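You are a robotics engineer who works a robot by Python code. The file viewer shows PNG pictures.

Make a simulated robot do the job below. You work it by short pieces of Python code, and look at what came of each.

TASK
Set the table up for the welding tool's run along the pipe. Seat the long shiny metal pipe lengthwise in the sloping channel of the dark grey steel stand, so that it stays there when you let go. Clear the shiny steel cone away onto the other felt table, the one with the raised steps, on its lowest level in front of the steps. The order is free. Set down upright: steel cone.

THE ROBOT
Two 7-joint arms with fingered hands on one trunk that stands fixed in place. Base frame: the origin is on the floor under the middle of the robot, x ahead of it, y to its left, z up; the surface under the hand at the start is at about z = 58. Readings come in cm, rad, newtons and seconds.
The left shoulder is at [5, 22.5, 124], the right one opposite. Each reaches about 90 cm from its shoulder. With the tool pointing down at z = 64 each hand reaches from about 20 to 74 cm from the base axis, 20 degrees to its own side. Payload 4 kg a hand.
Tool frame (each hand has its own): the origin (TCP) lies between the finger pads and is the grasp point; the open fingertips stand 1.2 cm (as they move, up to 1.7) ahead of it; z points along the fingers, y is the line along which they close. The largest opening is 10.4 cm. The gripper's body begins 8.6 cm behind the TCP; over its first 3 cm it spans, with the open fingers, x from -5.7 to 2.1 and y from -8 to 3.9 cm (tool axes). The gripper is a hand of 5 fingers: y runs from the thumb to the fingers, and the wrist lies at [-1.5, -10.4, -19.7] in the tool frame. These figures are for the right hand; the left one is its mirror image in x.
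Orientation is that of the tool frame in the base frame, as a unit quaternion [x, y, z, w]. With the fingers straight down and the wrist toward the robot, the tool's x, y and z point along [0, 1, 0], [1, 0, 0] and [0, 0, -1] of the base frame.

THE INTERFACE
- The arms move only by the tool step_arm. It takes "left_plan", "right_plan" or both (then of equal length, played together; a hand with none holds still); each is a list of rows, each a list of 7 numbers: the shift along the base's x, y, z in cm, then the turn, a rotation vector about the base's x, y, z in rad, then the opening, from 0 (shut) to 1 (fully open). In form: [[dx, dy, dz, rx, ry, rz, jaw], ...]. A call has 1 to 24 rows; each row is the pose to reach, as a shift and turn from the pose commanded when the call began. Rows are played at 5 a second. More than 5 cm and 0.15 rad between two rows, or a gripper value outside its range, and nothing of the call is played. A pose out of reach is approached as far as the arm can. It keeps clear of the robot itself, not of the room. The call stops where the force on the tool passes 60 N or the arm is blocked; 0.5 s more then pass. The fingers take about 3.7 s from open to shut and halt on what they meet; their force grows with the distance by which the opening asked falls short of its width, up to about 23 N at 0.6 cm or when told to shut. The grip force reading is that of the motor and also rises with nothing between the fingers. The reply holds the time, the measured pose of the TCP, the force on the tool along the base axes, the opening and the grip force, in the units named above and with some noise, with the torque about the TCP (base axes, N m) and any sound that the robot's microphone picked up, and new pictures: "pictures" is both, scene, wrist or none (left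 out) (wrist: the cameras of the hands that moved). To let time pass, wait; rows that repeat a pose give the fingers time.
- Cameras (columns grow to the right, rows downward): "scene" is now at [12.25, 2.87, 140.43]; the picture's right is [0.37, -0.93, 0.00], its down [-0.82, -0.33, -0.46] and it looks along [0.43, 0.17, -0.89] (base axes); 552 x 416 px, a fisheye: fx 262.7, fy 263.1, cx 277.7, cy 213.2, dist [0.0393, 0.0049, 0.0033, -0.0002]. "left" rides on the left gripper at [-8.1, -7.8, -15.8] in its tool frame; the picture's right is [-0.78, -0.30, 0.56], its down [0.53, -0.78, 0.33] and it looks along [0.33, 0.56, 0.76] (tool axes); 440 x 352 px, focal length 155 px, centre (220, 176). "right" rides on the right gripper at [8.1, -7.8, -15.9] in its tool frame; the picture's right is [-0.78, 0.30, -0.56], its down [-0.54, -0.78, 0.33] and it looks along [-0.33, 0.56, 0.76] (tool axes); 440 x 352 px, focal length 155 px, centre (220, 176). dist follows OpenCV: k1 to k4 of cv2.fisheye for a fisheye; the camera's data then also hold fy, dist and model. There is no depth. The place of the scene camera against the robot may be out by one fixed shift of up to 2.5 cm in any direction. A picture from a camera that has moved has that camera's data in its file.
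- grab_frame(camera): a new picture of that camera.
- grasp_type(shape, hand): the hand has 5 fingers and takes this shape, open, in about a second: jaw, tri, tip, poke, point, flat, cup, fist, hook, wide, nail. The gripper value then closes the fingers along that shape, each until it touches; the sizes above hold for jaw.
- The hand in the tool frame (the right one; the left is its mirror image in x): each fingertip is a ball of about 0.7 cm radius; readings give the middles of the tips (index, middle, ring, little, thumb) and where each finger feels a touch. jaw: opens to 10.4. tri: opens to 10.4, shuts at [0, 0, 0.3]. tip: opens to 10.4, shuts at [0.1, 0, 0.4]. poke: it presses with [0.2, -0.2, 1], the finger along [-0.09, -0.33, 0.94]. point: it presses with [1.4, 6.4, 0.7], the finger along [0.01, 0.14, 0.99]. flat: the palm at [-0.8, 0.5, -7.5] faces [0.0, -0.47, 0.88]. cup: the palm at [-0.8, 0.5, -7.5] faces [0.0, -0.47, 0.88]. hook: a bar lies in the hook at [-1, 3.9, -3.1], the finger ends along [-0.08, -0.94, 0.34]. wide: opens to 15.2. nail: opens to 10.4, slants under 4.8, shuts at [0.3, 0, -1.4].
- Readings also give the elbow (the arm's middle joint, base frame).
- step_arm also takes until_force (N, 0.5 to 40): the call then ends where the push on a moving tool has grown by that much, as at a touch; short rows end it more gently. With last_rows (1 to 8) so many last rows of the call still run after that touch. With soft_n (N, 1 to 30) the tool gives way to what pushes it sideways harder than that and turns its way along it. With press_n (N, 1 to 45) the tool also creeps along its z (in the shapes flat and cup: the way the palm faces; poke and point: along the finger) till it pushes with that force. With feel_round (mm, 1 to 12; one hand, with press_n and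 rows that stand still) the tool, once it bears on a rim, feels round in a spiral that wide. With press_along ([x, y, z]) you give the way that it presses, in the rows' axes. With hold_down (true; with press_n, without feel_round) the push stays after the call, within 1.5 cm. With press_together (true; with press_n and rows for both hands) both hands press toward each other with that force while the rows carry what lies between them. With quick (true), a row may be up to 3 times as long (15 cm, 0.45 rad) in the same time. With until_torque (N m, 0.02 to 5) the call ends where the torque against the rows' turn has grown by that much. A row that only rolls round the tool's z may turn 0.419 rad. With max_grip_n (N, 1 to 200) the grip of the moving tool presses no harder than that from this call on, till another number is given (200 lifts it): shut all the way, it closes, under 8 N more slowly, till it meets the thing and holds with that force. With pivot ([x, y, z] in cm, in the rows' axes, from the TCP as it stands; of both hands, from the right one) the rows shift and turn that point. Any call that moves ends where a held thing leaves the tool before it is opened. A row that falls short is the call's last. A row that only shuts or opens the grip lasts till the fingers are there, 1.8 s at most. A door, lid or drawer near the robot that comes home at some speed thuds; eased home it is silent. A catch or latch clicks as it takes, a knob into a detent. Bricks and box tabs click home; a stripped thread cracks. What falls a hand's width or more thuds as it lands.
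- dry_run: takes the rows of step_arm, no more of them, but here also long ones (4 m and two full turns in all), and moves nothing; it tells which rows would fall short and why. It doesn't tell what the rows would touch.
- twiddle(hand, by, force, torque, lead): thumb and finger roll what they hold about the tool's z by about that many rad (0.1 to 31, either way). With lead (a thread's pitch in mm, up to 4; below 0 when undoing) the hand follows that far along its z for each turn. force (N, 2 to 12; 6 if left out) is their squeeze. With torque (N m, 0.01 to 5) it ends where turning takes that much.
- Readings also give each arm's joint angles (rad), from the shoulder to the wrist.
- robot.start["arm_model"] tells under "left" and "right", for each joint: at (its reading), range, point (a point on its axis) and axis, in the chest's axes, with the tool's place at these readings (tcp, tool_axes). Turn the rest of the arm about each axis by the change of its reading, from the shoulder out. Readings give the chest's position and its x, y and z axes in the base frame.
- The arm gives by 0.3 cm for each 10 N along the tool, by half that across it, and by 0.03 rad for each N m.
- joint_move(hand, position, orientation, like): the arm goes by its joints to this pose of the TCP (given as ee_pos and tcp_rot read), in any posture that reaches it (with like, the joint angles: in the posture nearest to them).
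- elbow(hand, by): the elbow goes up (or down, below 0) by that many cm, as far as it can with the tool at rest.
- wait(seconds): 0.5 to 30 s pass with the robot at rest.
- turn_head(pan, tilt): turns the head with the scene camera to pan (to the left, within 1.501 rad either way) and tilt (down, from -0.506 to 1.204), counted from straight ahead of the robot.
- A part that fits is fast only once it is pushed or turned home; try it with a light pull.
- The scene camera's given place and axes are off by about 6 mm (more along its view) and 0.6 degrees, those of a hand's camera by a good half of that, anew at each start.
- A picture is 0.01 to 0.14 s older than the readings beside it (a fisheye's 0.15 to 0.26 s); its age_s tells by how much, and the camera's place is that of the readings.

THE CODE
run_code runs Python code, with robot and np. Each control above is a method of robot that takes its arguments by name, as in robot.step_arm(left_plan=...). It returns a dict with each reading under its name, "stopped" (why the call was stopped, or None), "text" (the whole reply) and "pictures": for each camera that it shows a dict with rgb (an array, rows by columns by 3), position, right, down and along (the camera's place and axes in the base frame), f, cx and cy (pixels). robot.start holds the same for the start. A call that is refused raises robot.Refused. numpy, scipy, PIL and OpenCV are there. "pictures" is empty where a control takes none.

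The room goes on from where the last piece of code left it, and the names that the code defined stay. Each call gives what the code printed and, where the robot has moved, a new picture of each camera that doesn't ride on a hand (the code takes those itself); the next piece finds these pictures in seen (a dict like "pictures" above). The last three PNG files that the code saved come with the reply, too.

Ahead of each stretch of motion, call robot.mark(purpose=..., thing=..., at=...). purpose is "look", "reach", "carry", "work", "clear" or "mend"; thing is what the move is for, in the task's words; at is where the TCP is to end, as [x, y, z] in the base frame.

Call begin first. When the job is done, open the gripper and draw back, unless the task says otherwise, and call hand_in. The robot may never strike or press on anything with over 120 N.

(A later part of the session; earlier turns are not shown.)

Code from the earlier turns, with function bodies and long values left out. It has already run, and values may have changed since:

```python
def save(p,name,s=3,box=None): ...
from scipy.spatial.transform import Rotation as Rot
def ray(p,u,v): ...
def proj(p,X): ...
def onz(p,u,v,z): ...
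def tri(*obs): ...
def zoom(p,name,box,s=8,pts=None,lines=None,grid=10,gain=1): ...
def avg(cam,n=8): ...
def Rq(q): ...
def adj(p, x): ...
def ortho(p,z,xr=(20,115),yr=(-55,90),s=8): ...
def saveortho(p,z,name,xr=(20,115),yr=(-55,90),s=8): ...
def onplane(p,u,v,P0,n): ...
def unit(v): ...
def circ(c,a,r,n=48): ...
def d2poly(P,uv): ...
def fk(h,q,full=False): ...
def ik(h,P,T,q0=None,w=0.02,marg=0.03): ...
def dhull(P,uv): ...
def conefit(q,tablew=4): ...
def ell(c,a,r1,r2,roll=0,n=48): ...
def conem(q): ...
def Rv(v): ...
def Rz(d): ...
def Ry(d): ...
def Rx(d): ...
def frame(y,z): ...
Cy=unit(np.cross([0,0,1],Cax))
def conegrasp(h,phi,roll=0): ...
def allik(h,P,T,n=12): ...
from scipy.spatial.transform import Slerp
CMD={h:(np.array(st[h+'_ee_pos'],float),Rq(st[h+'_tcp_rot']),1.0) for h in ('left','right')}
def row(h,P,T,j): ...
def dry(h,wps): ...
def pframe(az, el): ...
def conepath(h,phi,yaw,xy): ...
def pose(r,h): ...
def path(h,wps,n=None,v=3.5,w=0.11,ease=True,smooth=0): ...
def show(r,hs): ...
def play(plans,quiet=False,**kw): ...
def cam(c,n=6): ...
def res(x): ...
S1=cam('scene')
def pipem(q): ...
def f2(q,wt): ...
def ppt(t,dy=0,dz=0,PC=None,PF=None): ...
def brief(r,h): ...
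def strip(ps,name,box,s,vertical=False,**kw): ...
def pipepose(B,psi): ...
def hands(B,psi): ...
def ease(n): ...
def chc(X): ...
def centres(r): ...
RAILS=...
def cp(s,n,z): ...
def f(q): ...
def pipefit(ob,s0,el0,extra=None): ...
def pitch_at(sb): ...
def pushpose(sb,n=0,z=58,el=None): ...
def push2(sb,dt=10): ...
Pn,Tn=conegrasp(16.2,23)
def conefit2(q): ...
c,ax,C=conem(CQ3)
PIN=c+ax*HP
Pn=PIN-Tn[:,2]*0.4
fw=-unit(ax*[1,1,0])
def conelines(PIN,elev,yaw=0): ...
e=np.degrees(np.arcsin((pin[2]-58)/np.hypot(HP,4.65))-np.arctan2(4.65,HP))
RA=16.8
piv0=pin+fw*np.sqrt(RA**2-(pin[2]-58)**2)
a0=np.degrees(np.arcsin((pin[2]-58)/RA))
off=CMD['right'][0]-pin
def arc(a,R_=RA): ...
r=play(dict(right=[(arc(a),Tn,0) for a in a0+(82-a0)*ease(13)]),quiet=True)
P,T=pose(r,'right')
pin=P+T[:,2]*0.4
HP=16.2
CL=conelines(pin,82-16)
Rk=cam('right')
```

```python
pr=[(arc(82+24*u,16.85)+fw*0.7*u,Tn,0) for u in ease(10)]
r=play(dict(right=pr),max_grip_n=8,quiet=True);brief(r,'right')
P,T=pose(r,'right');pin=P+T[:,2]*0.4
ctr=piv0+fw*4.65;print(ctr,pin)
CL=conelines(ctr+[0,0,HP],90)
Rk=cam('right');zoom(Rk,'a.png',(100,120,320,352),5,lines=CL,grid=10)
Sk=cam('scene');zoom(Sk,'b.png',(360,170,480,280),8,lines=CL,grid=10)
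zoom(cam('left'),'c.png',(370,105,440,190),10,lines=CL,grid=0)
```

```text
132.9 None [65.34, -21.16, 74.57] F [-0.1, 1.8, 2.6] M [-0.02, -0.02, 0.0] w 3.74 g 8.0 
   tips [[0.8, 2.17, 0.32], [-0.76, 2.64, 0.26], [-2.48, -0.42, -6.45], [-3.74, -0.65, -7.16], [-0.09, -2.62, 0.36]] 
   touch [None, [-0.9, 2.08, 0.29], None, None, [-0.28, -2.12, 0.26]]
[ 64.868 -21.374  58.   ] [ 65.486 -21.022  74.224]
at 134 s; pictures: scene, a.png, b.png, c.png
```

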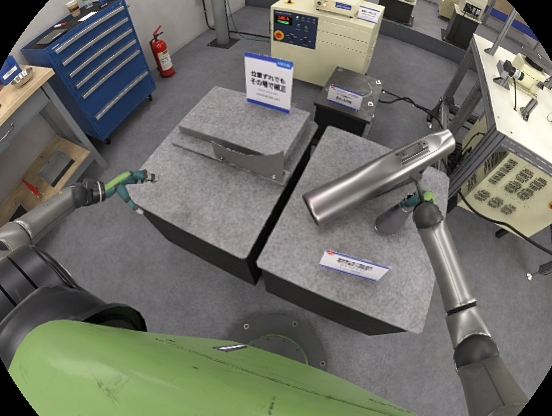

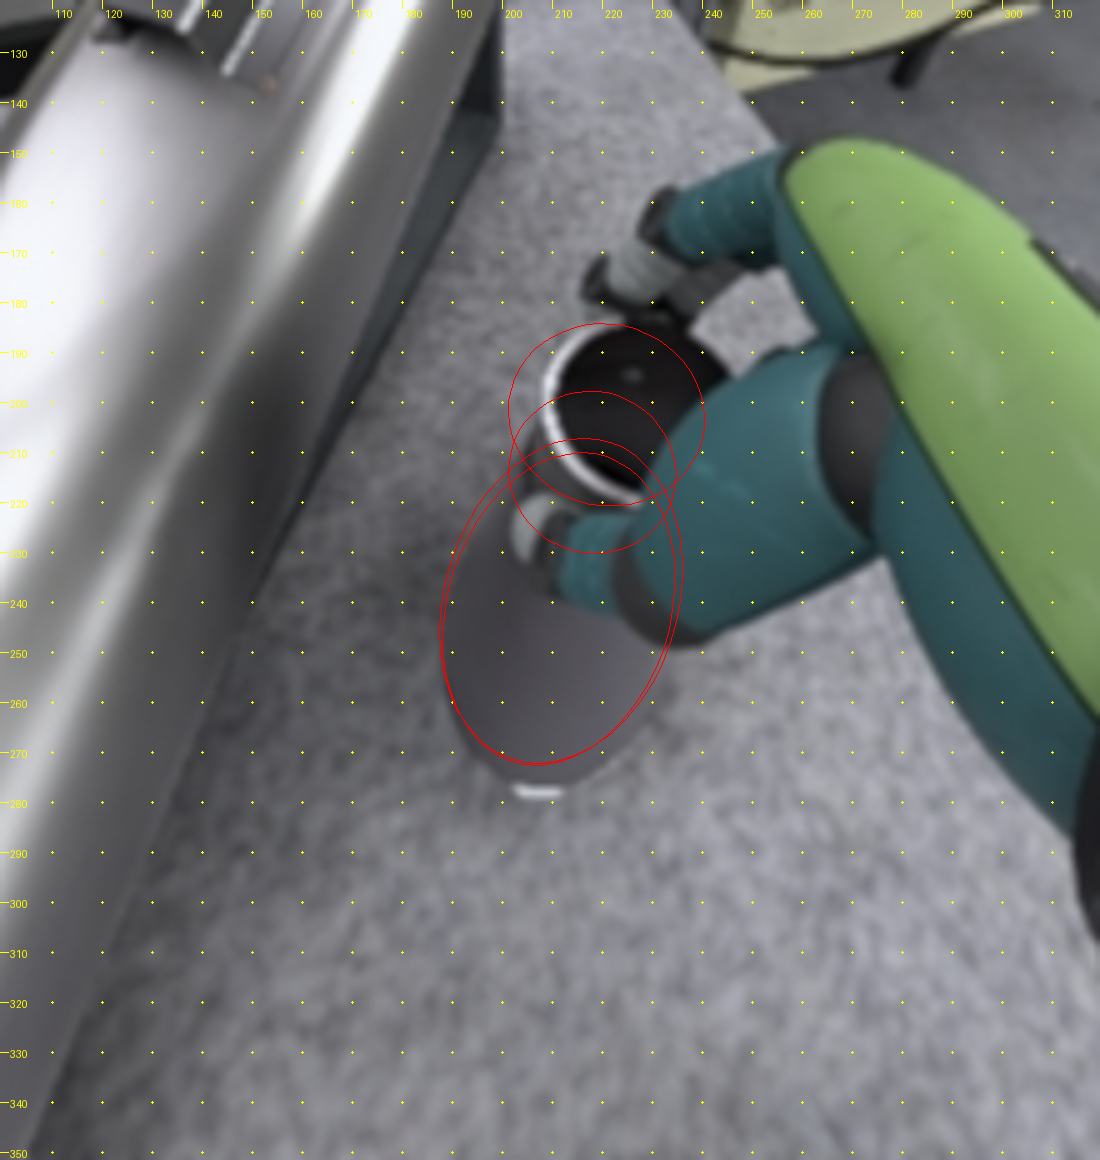

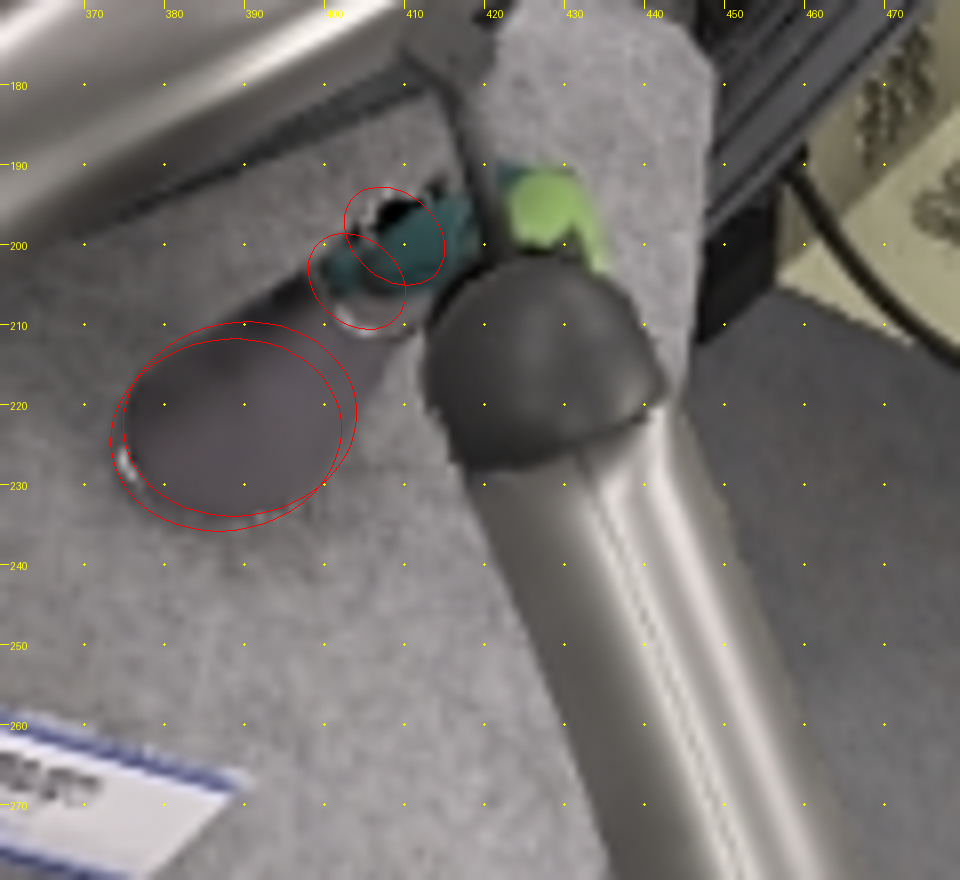

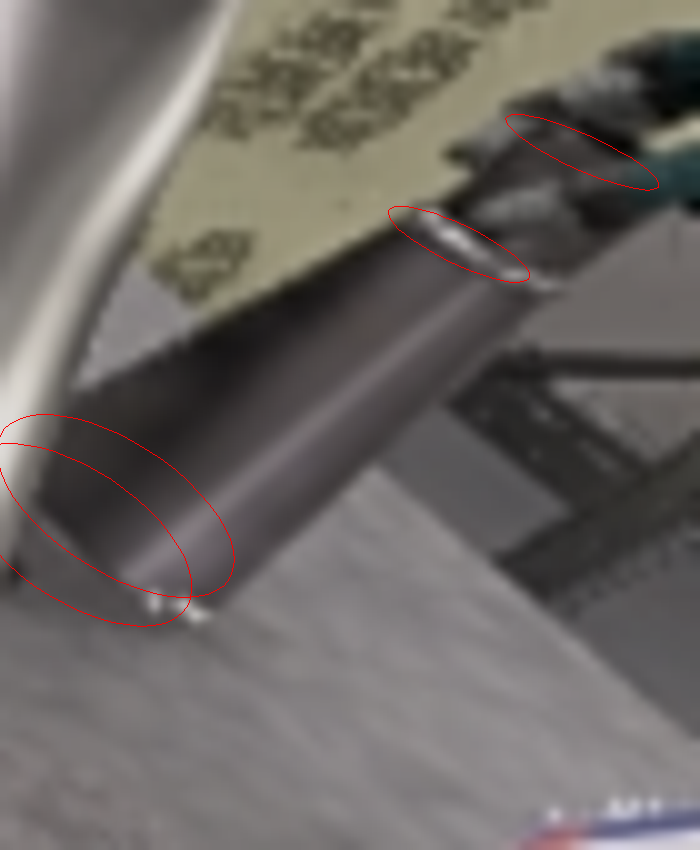

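```python
P,T,_=CMD['right']
r=play(dict(right=[(P,Tn,0.45),(P,Tn,0.6),(P-fw*0.45,Tn,0.6),(P-fw*0.9,Tn,0.6)]),max_grip_n=200,quiet=True);brief(r,'right')
P,T=pose(r,'right');pin=P+T[:,2]*0.4;print(pin)
CL=conelines(np.r_[pin[:2],58+HP],90)
Rk=cam('right');zoom(Rk,'a.png',(170,160,270,290),9,lines=CL,grid=10)
Sk=cam('scene');zoom(Sk,'b.png',(365,180,435,245),12,lines=CL,grid=10)
```

```text
137.9 None [64.57, -21.79, 74.47] F [0.6, 0.3, -0.2] M [0.01, -0.01, -0.03] w 6.11 g 0.0 
   tips [[0.79, 3.74, 0.38], [-0.89, 3.78, 0.41], [-2.51, -0.73, -5.48], [-3.72, -0.79, -6.24], [0.0, -3.87, 0.31]] 
   touch None
[ 64.716 -21.653  74.124]
at 138 s; pictures: scene, a.png, b.png
```

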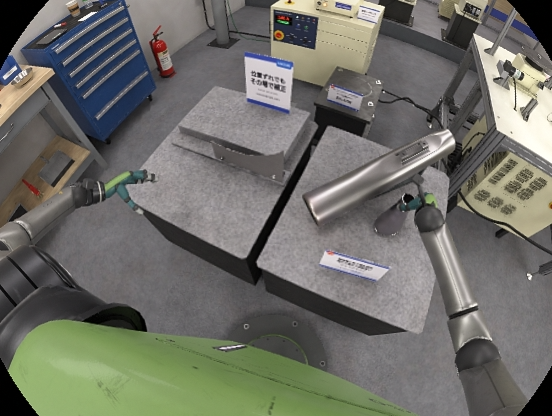

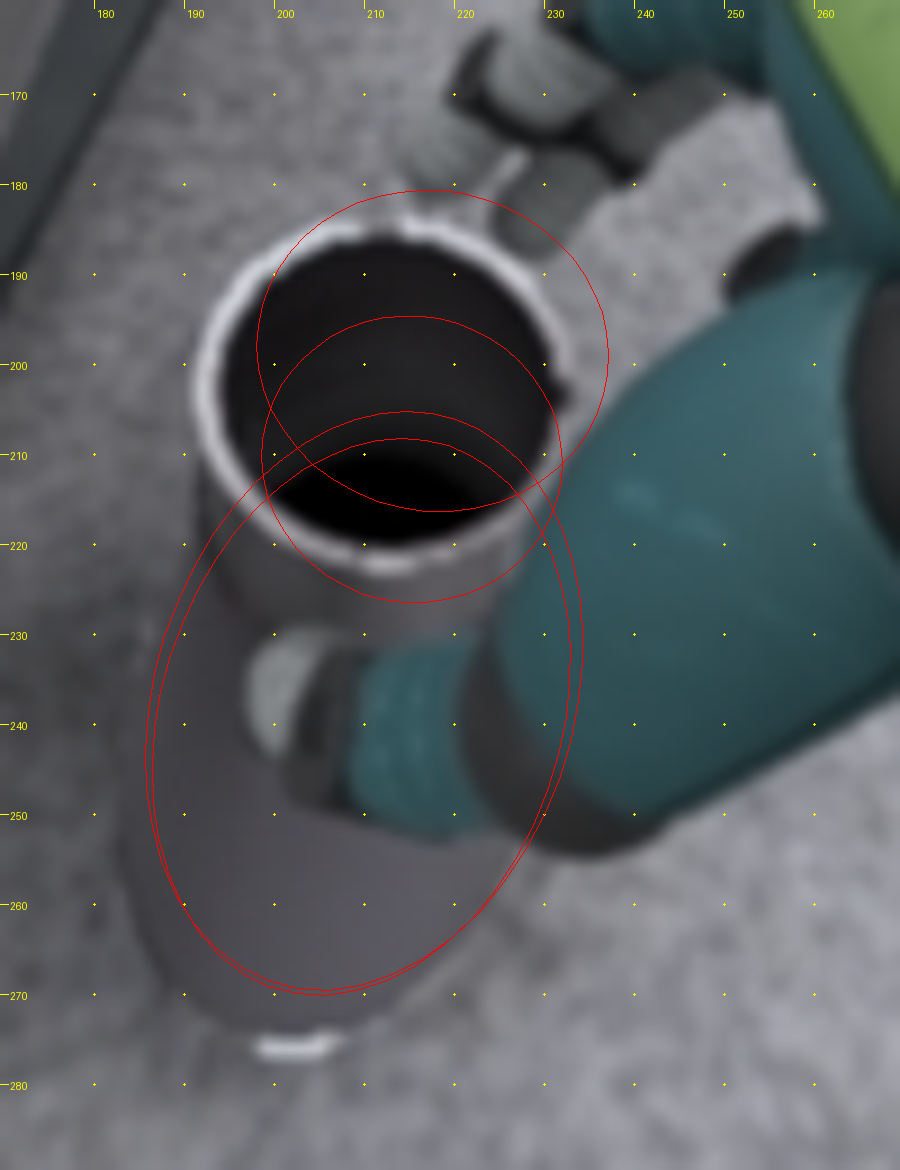

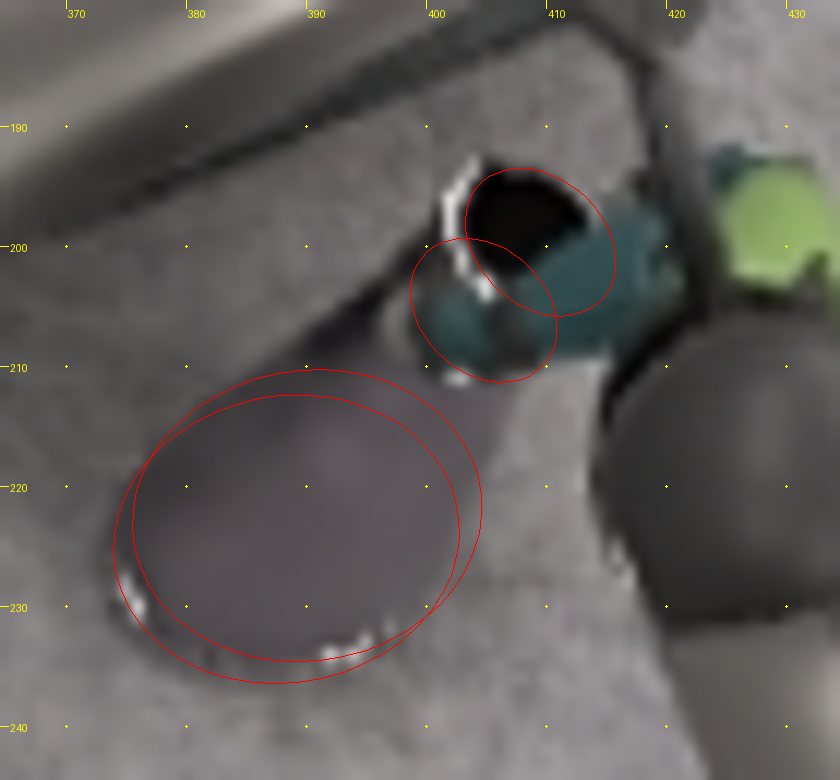

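```python
Xn,e=tri((Rk,212,203.3),(Sk,408,198.3));print(Xn,e,onz(Rk,212,203.3,76.35))
Xn=(onz(Rk,212,203.3,76.35)+Xn)/2
tcp_now=Rk['position']-Tn@[8.1,-7.8,-15.9];print(tcp_now,CMD['right'][0])
Pu=np.r_[Xn[:2],74.1]-Tn[:,2]*0.38;print(Pu)
r=play(dict(right=[(Pu,Tn,0.6),(Pu,Tn,0.56),(Pu,Tn,0),(Pu,Tn,0)]),quiet=True);brief(r,'right')
tt=r.get('right_touch')
if tt and tt[0] is not None and tt[1] is not None and tt[4] is not None and r['right_finger_force']>18:
    Rk=cam('right')
    r=play(dict(right=path('right',[(Pu+[0,0,3]-fw*0.5,Tn,0)],v=0.8)),quiet=True);brief(r,'right')
Rl=cam('right');strip([Rk,Rl],'a.png',(170,160,270,290),7)
```

```text
[ 63.76 -20.4   77.88] [0.08, 0.08] [ 64.342 -20.709  76.35 ]
[ 64.547 -21.712  74.368] [ 64.621 -21.848  74.541]
[ 63.913 -20.684  74.429]
143.6 None [63.84, -20.7, 74.36] F [0.25, -0.38, 0.01] M [-0.02, -0.02, 0.05] w 4.0 g 23.4 
   tips [[0.96, 3.17, 0.46], [-0.92, 3.16, 0.27], [-2.5, -0.81, -6.26], [-3.67, -0.74, -6.77], [0.04, -2.08, 0.18]] 
   touch [[0.7, 2.76, 0.28], [-0.77, 2.8, 0.38], None, None, [-0.04, -1.59, 0.18]]
145.0 None [63.48, -20.88, 77.39] F [-0.4, 0.3, -4.3] M [0.02, 0.03, 0.04] w 3.98 g 23.2 
   tips [[0.96, 3.17, 0.46], [-0.89, 3.26, 0.41], [-2.59, -0.49, -6.55], [-3.66, -0.52, -7.08], [0.04, -2.08, 0.18]] 
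   touch [[0.69, 2.83, 0.33], [-0.83, 2.81, 0.47], None, None, [-0.01, -1.55, 0.23]]
at 145 s; pictures: scene, a.png
```

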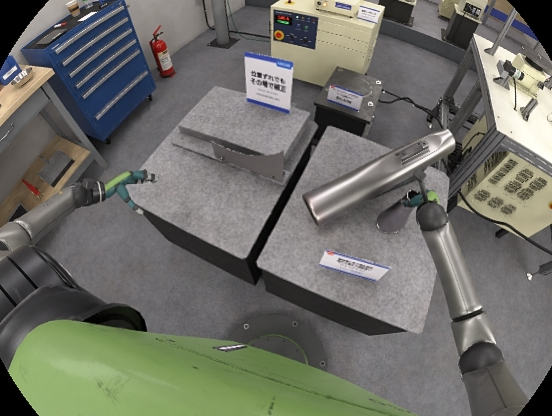

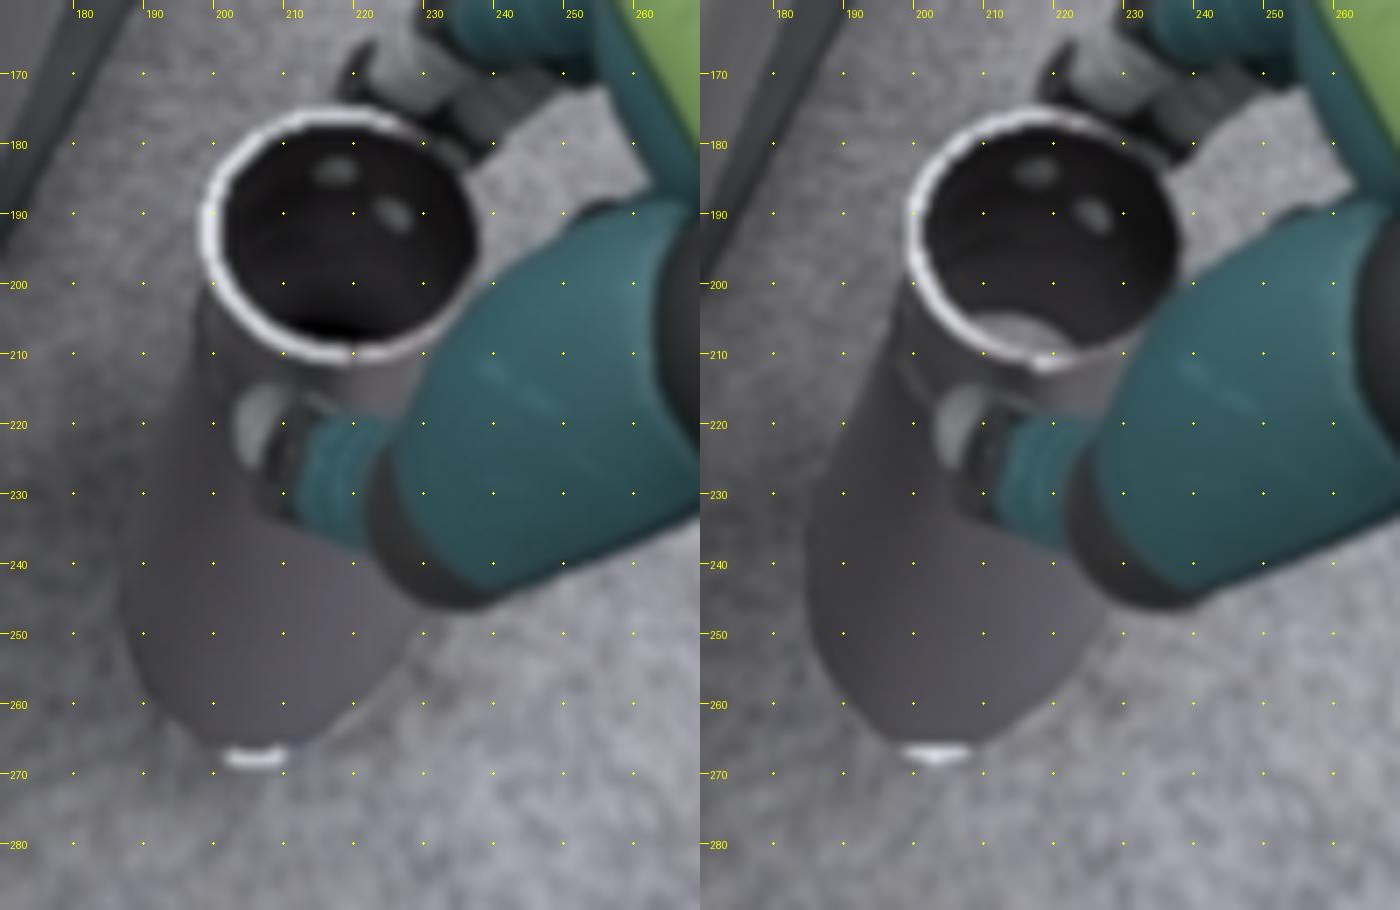

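```python
Tp=frame(Rz(22)@[1,0,0],[0,0,-1])@Ry(30)
goal=np.array([46.5,31.0,74.1]);Pp=goal-Tp@[0,0.6,0.38];print(Pp)
sl=Slerp([0,1],Rot.from_matrix([Tn,Tp]));So=lambda u:sl(u).as_matrix()
wr=[([58.5,-19,88.5],So(.1),0),([51,-1,92],So(.5),0),([47,19,90],So(.88),0),(Pp+[0,0,3],Tp,0)]
pr=path('right',wr,n=24,smooth=2)
for p in pr[::2]: print(p[0],chc(p[0])[:2])
d=robot.dry_run(right_plan=[row('right',*w) for w in pr[1:]+[(Pp-[0,0,0.7],Tp,0)]]);print(d['text'])
if 'every row' in d['text']:
    r=play(dict(right=pr),quiet=True);brief(r,'right');print(r['right_joint angles'])
    P,T=pose(r,'right');pin=P+T@[0,0.6,0.38];HP=16.05
    CL=conelines(pin,90,68.8)
    Rm=cam('right');zoom(Rm,'a.png',(0,0,440,352),3,lines=CL,grid=0)
    zoom(cam('left'),'b.png',(200,80,440,300),5,lines=CL+[circ([46.5,31,58],[0,0,1],1)],grid=0)
```

```text
[46.015 30.599 74.429]
[ 62.824 -20.737  79.021] [ 19.738 -15.214]
[ 61.096 -20.043  82.81 ] [ 18.035 -15.969]
[ 58.954 -18.598  87.   ] [ 15.506 -16.496]
[ 56.576 -14.324  89.347] [ 10.785 -15.221]
[54.021 -8.252 90.59 ] [  4.65  -12.817]
[51.53  -1.722 91.549] [ -1.768 -10.05 ]
[49.77   5.204 91.365] [-7.959 -6.482]
[48.373 12.136 90.686] [-13.902  -2.65 ]
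[47.21  18.384 89.321] [-19.191   0.873]
[46.666 22.954 85.701] [-22.847   3.67 ]
[46.36  26.54  81.829] [-25.63   5.95]
[46.117 29.398 78.731] [-27.848   7.769]
every row is in reach
right fingertips at the last pose, as now bent (base frame): [[48.6, 32.7, 73.8], [49.2, 31.3, 72.9], [47.6, 25.3, 78.1], [48.1, 24.2, 78.0], [44.0, 29.9, 73.5]]
152.3 None [45.99, 30.69, 77.27] F [-0.2, -1.5, -4.3] M [-0.03, 0.02, 0.02] w 3.95 g 22.6 
   tips [[0.78, 3.15, 0.39], [-0.89, 3.26, 0.41], [-2.59, -0.49, -6.55], [-3.66, -0.52, -7.08], [0.04, -2.08, 0.18]] 
   touch [[0.76, 2.75, 0.37], [-0.78, 2.8, 0.47], None, None, [-0.02, -1.66, 0.35]]
[0.84, -0.188, -1.531, 1.052, 0.449, -0.644, 1.325]
at 153 s; pictures: scene, a.png, b.png
```

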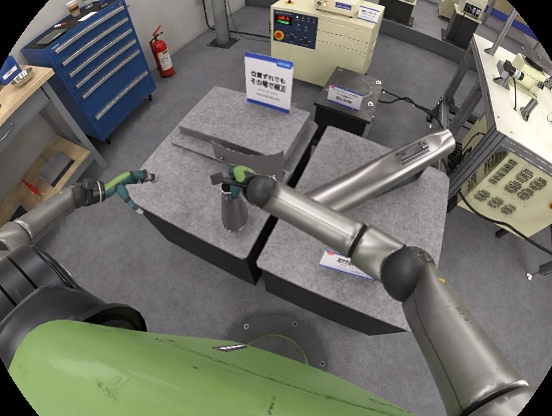

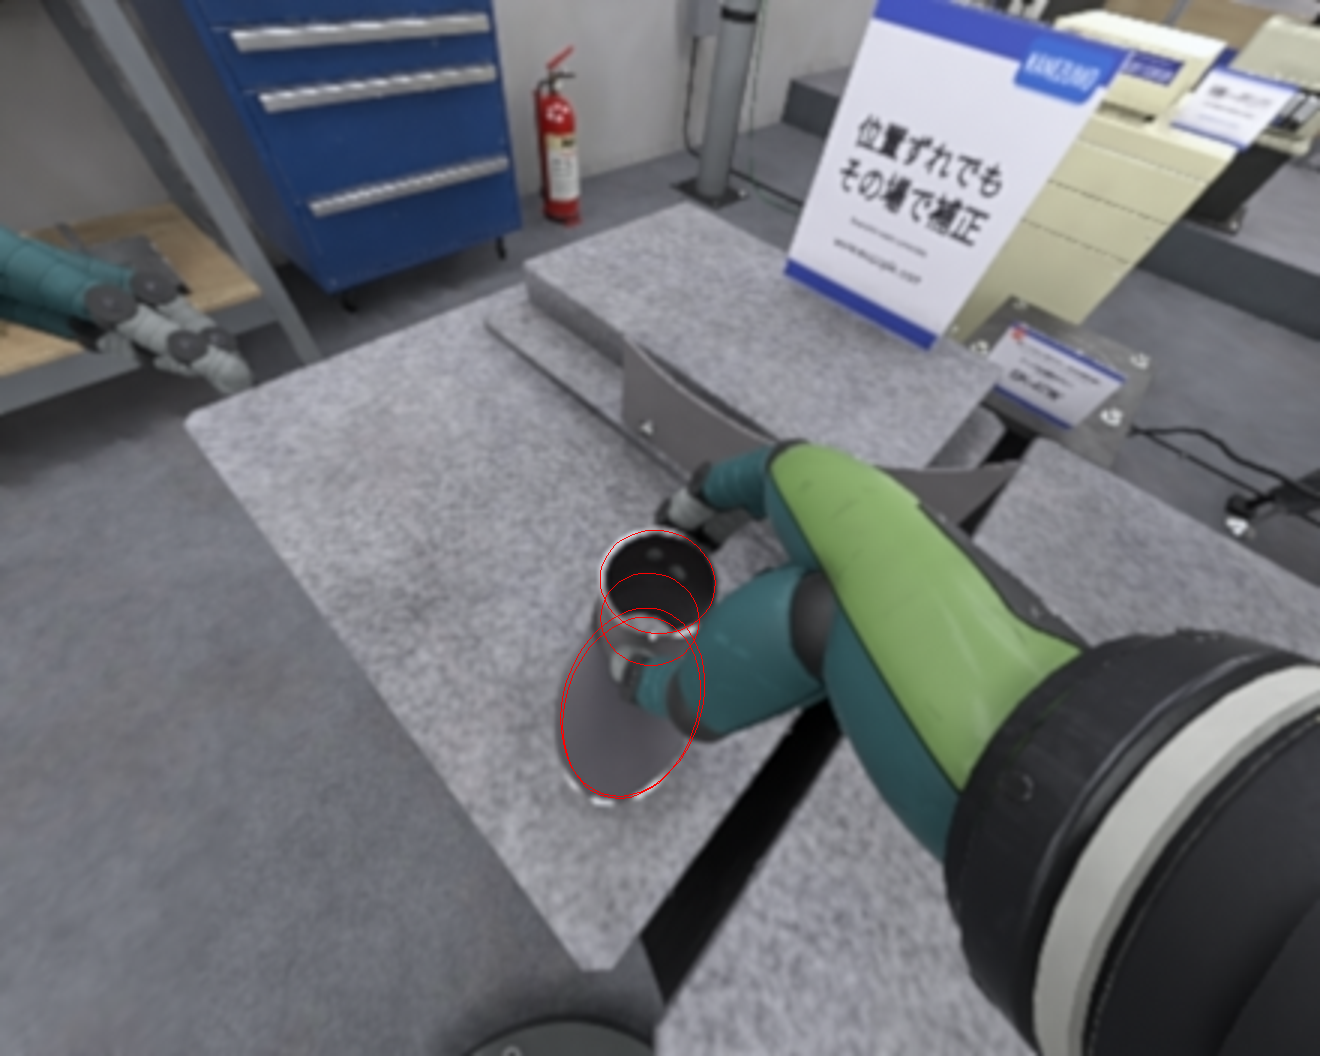

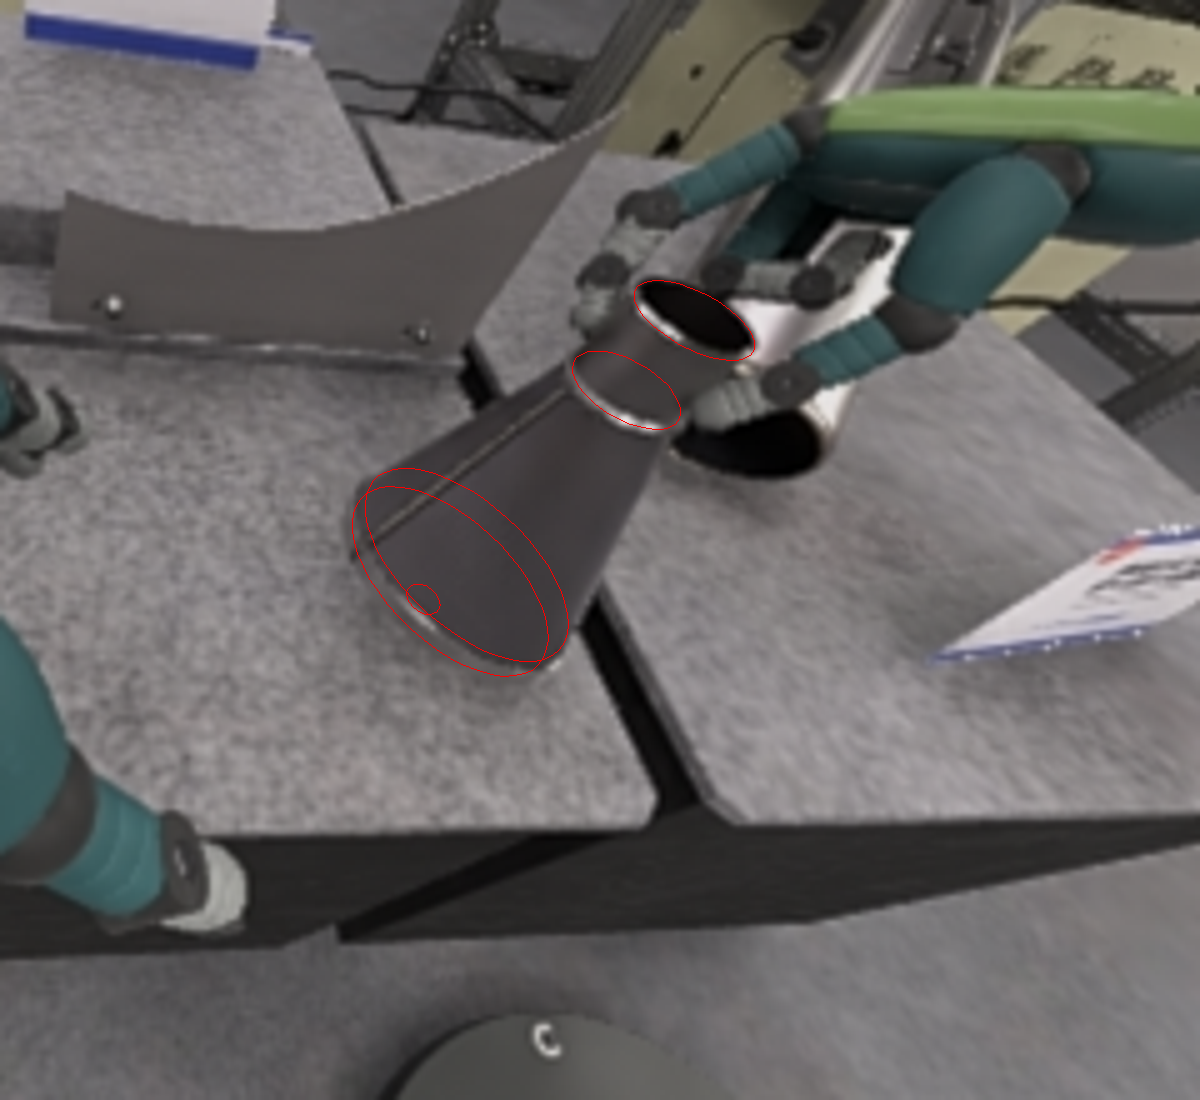

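```python
r=play(dict(right=[(Pp+[0,0,z],Tp,0) for z in (2.5,1.9,1.3,0.9,0.6,0.35,0.15,0,-0.15,-0.3,-0.45,-0.6)]),until_force=4,quiet=True);brief(r,'right')
P,T=pose(r,'right');pin=P+T@[0,0.6,0.38]
CL=conelines(np.r_[pin[:2],58+HP],90,68.8)
zoom(cam('left'),'b.png',(220,110,400,270),6,lines=CL,grid=0)
```

```text
157.7 stopped in row 11 (right hand): the force on the tool changed by as much as was asked; the commanded pose now lies on the row's line, as far along as the tool got [46.11, 30.63, 74.44] F [0.7, 1.2, -1.6] M [-0.02, 0.0, 0.02] w 3.95 g 23.2 
   tips [[0.84, 3.12, 0.37], [-0.89, 3.26, 0.41], [-2.59, -0.49, -6.55], [-3.66, -0.52, -7.08], [0.06, -2.15, 0.25]] 
   touch [[0.68, 2.81, 0.31], [-0.85, 2.77, 0.4], None, None, [0.08, -1.68, 0.28]]
at 158 s; pictures: scene, b.png
```

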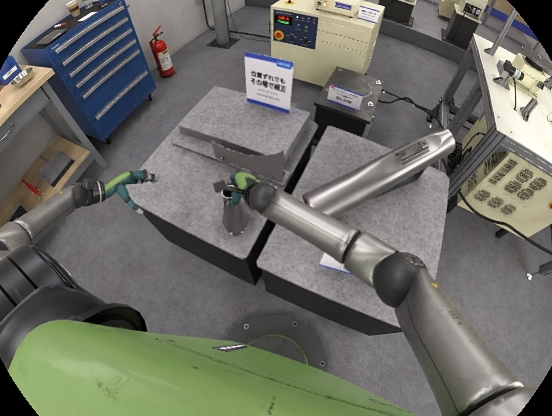

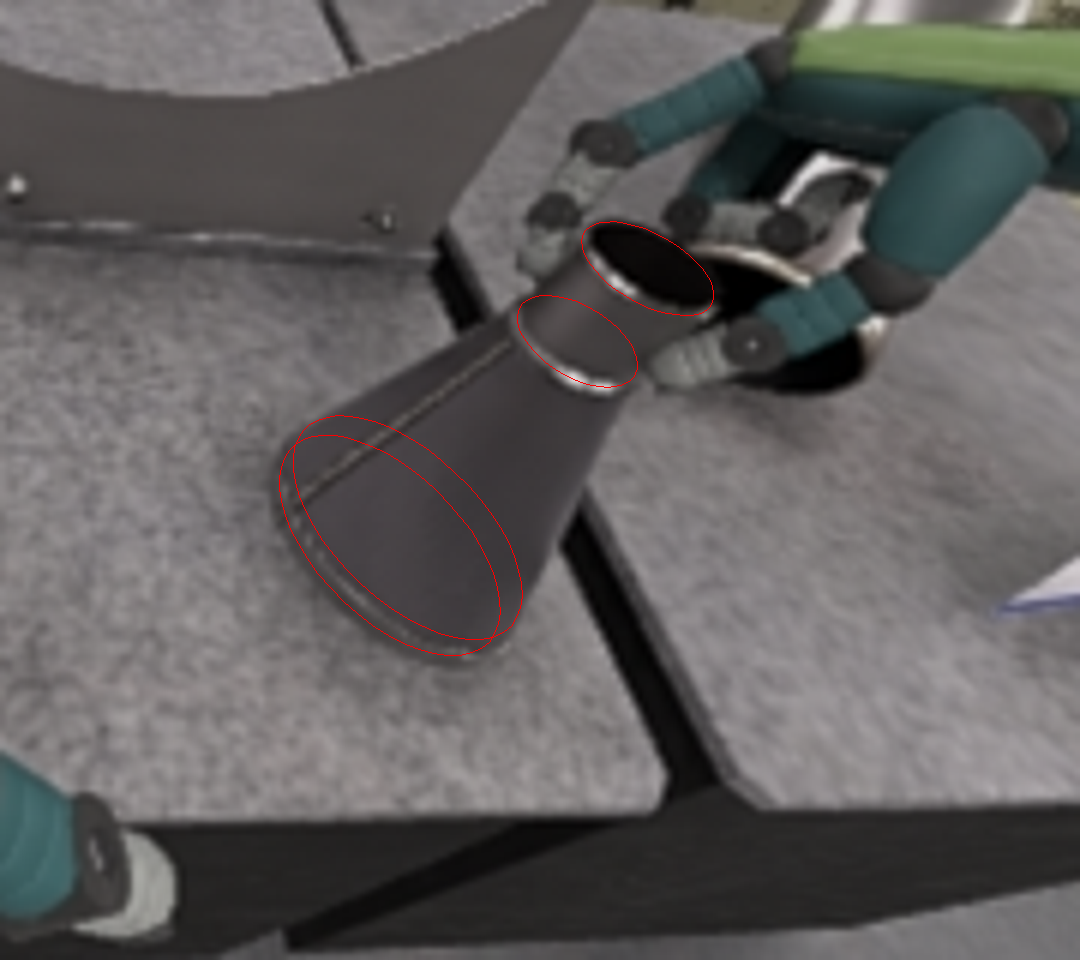

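```python
Pe=np.array([44,-14,92.])
robot.mark(purpose='clear',thing='shiny steel cone',at=[float(v) for v in Pe])
P,T,_=CMD['right']
r=play(dict(right=[(P,T,0.8)]),quiet=True);brief(r,'right')
if r['right_grip_width']>7:
    r=play(dict(right=path('right',[(P-T[:,2]*8,T,0.95),([46,15,88],So(.8),1),(Pe,So(.3),1)],v=3.3,smooth=2)),quiet=True);brief(r,'right')
Sz=cam('scene');Lz=cam('left')
zoom(Sz,'a.png',(110,40,490,345),4,grid=0,lines=CL[:1]+RAILS)
zoom(Lz,'b.png',(180,0,440,280),4,grid=0)
strip([S1,Sz],'c.png',(200,40,470,340),3,grid=20)
```

```text
159.4 None [46.14, 30.58, 74.42] F [0.05, 0.07, -0.41] M [-0.02, -0.01, 0.02] w 8.34 g 0.1 
   tips [[0.91, 4.82, 0.4], [-0.9, 4.93, 0.42], [-2.51, -0.57, -5.6], [-3.62, -0.8, -6.4], [0.05, -4.91, 0.41]] 
   touch None
163.4 None [43.87, -14.12, 91.96] F [-0.2, -0.6, 0.6] M [0.01, 0.0, -0.03] w 9.66 g 0.1 
   tips [[0.8, 5.72, 0.32], [-0.87, 5.94, 0.44], [-2.47, -0.7, -5.5], [-3.64, -0.79, -6.21], [0.01, -5.97, 0.09]] 
   touch None
at 164 s; pictures: scene, a.png, b.png, c.png
```

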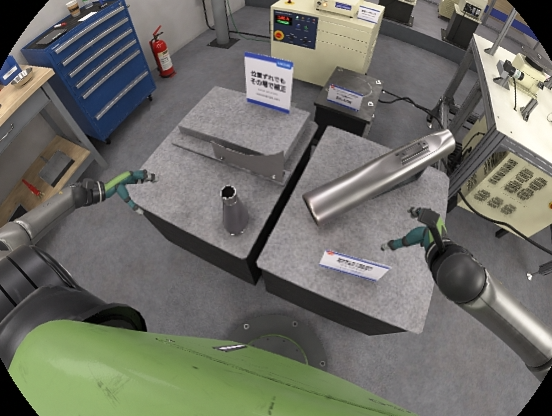

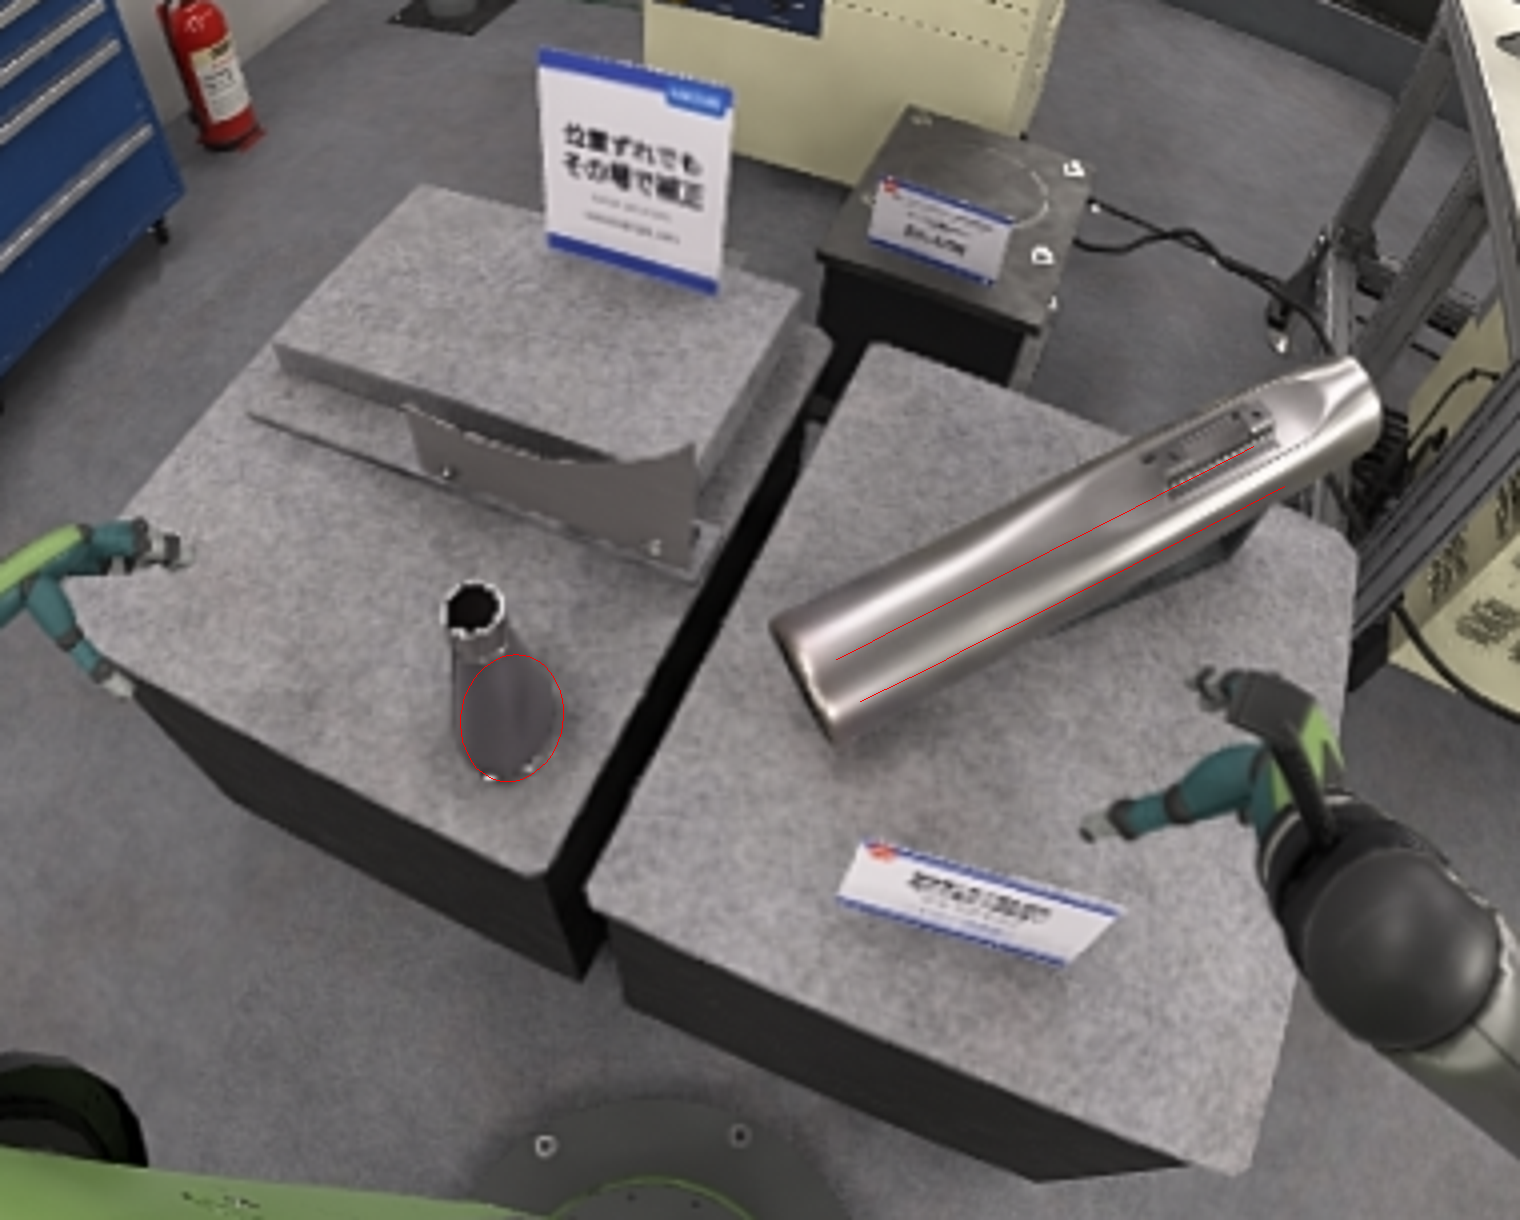

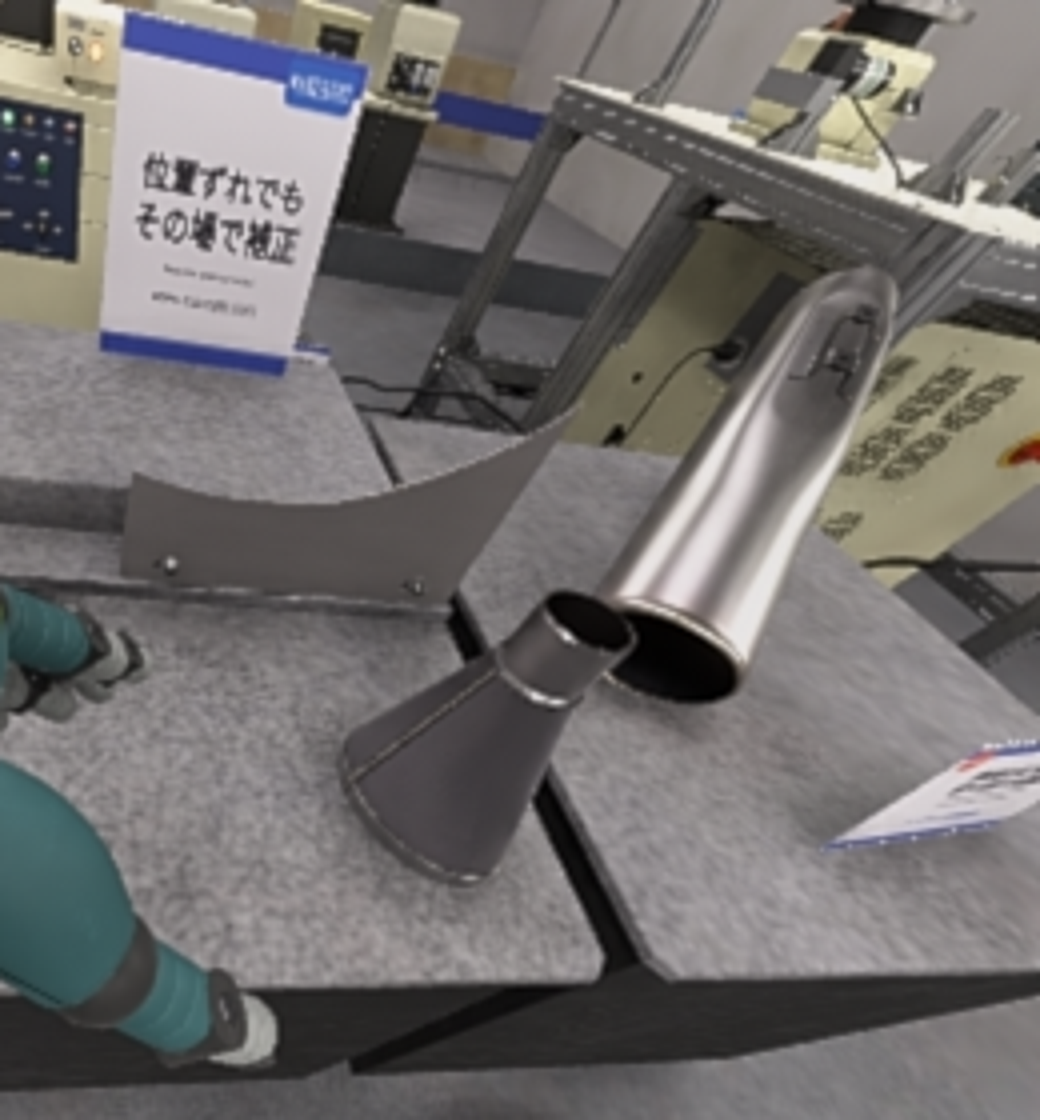

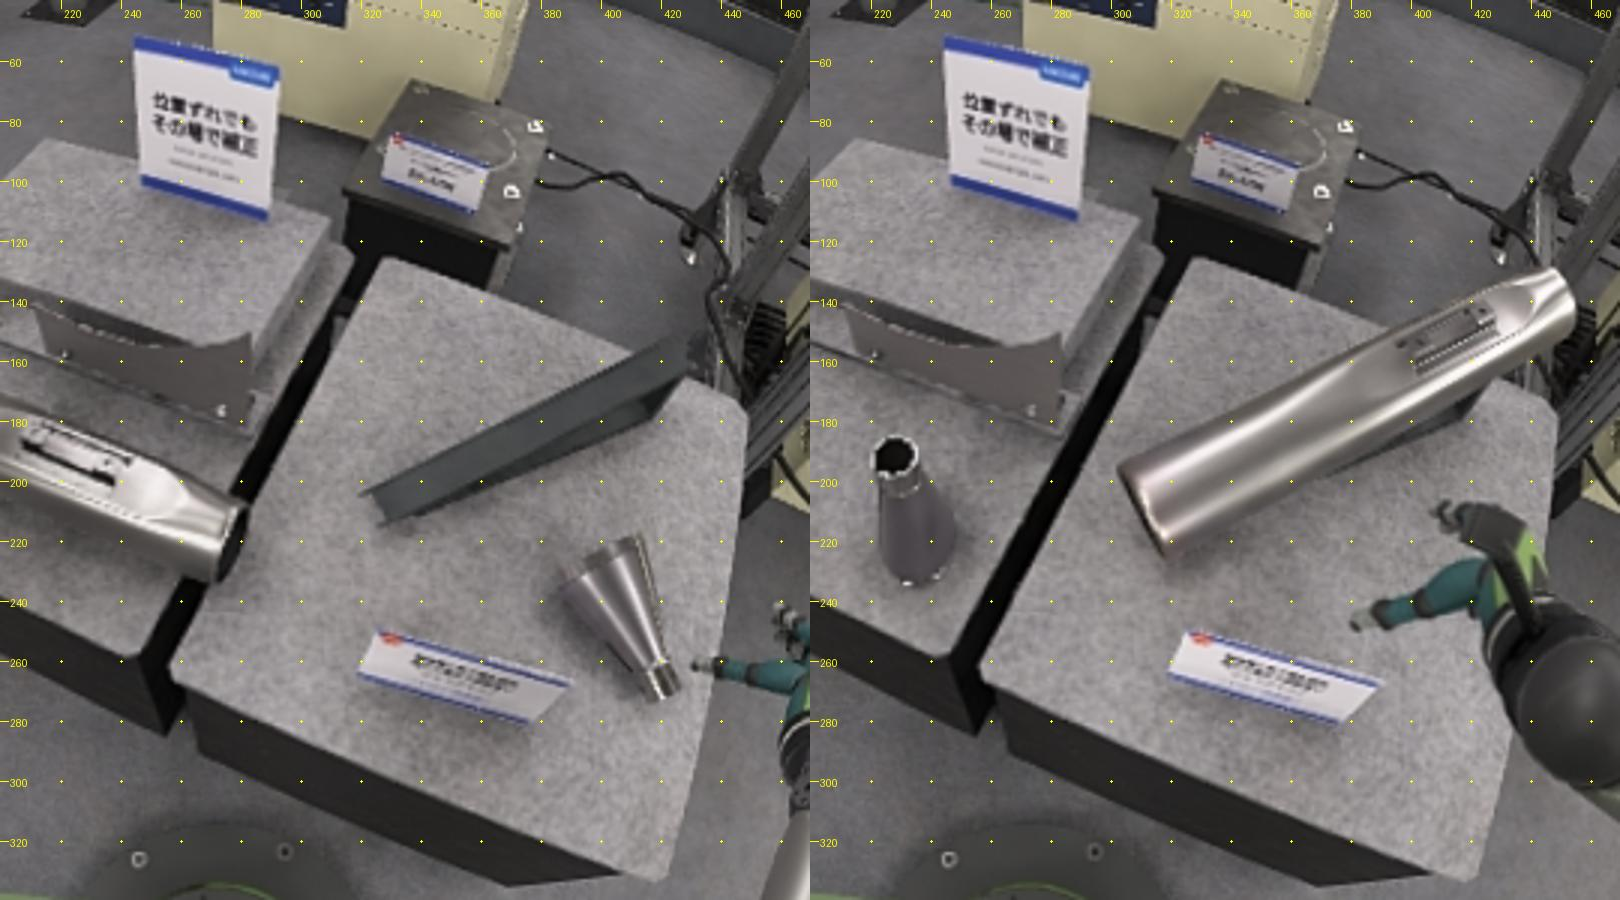

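Request:
hand_in()

```text
Handed in.
```

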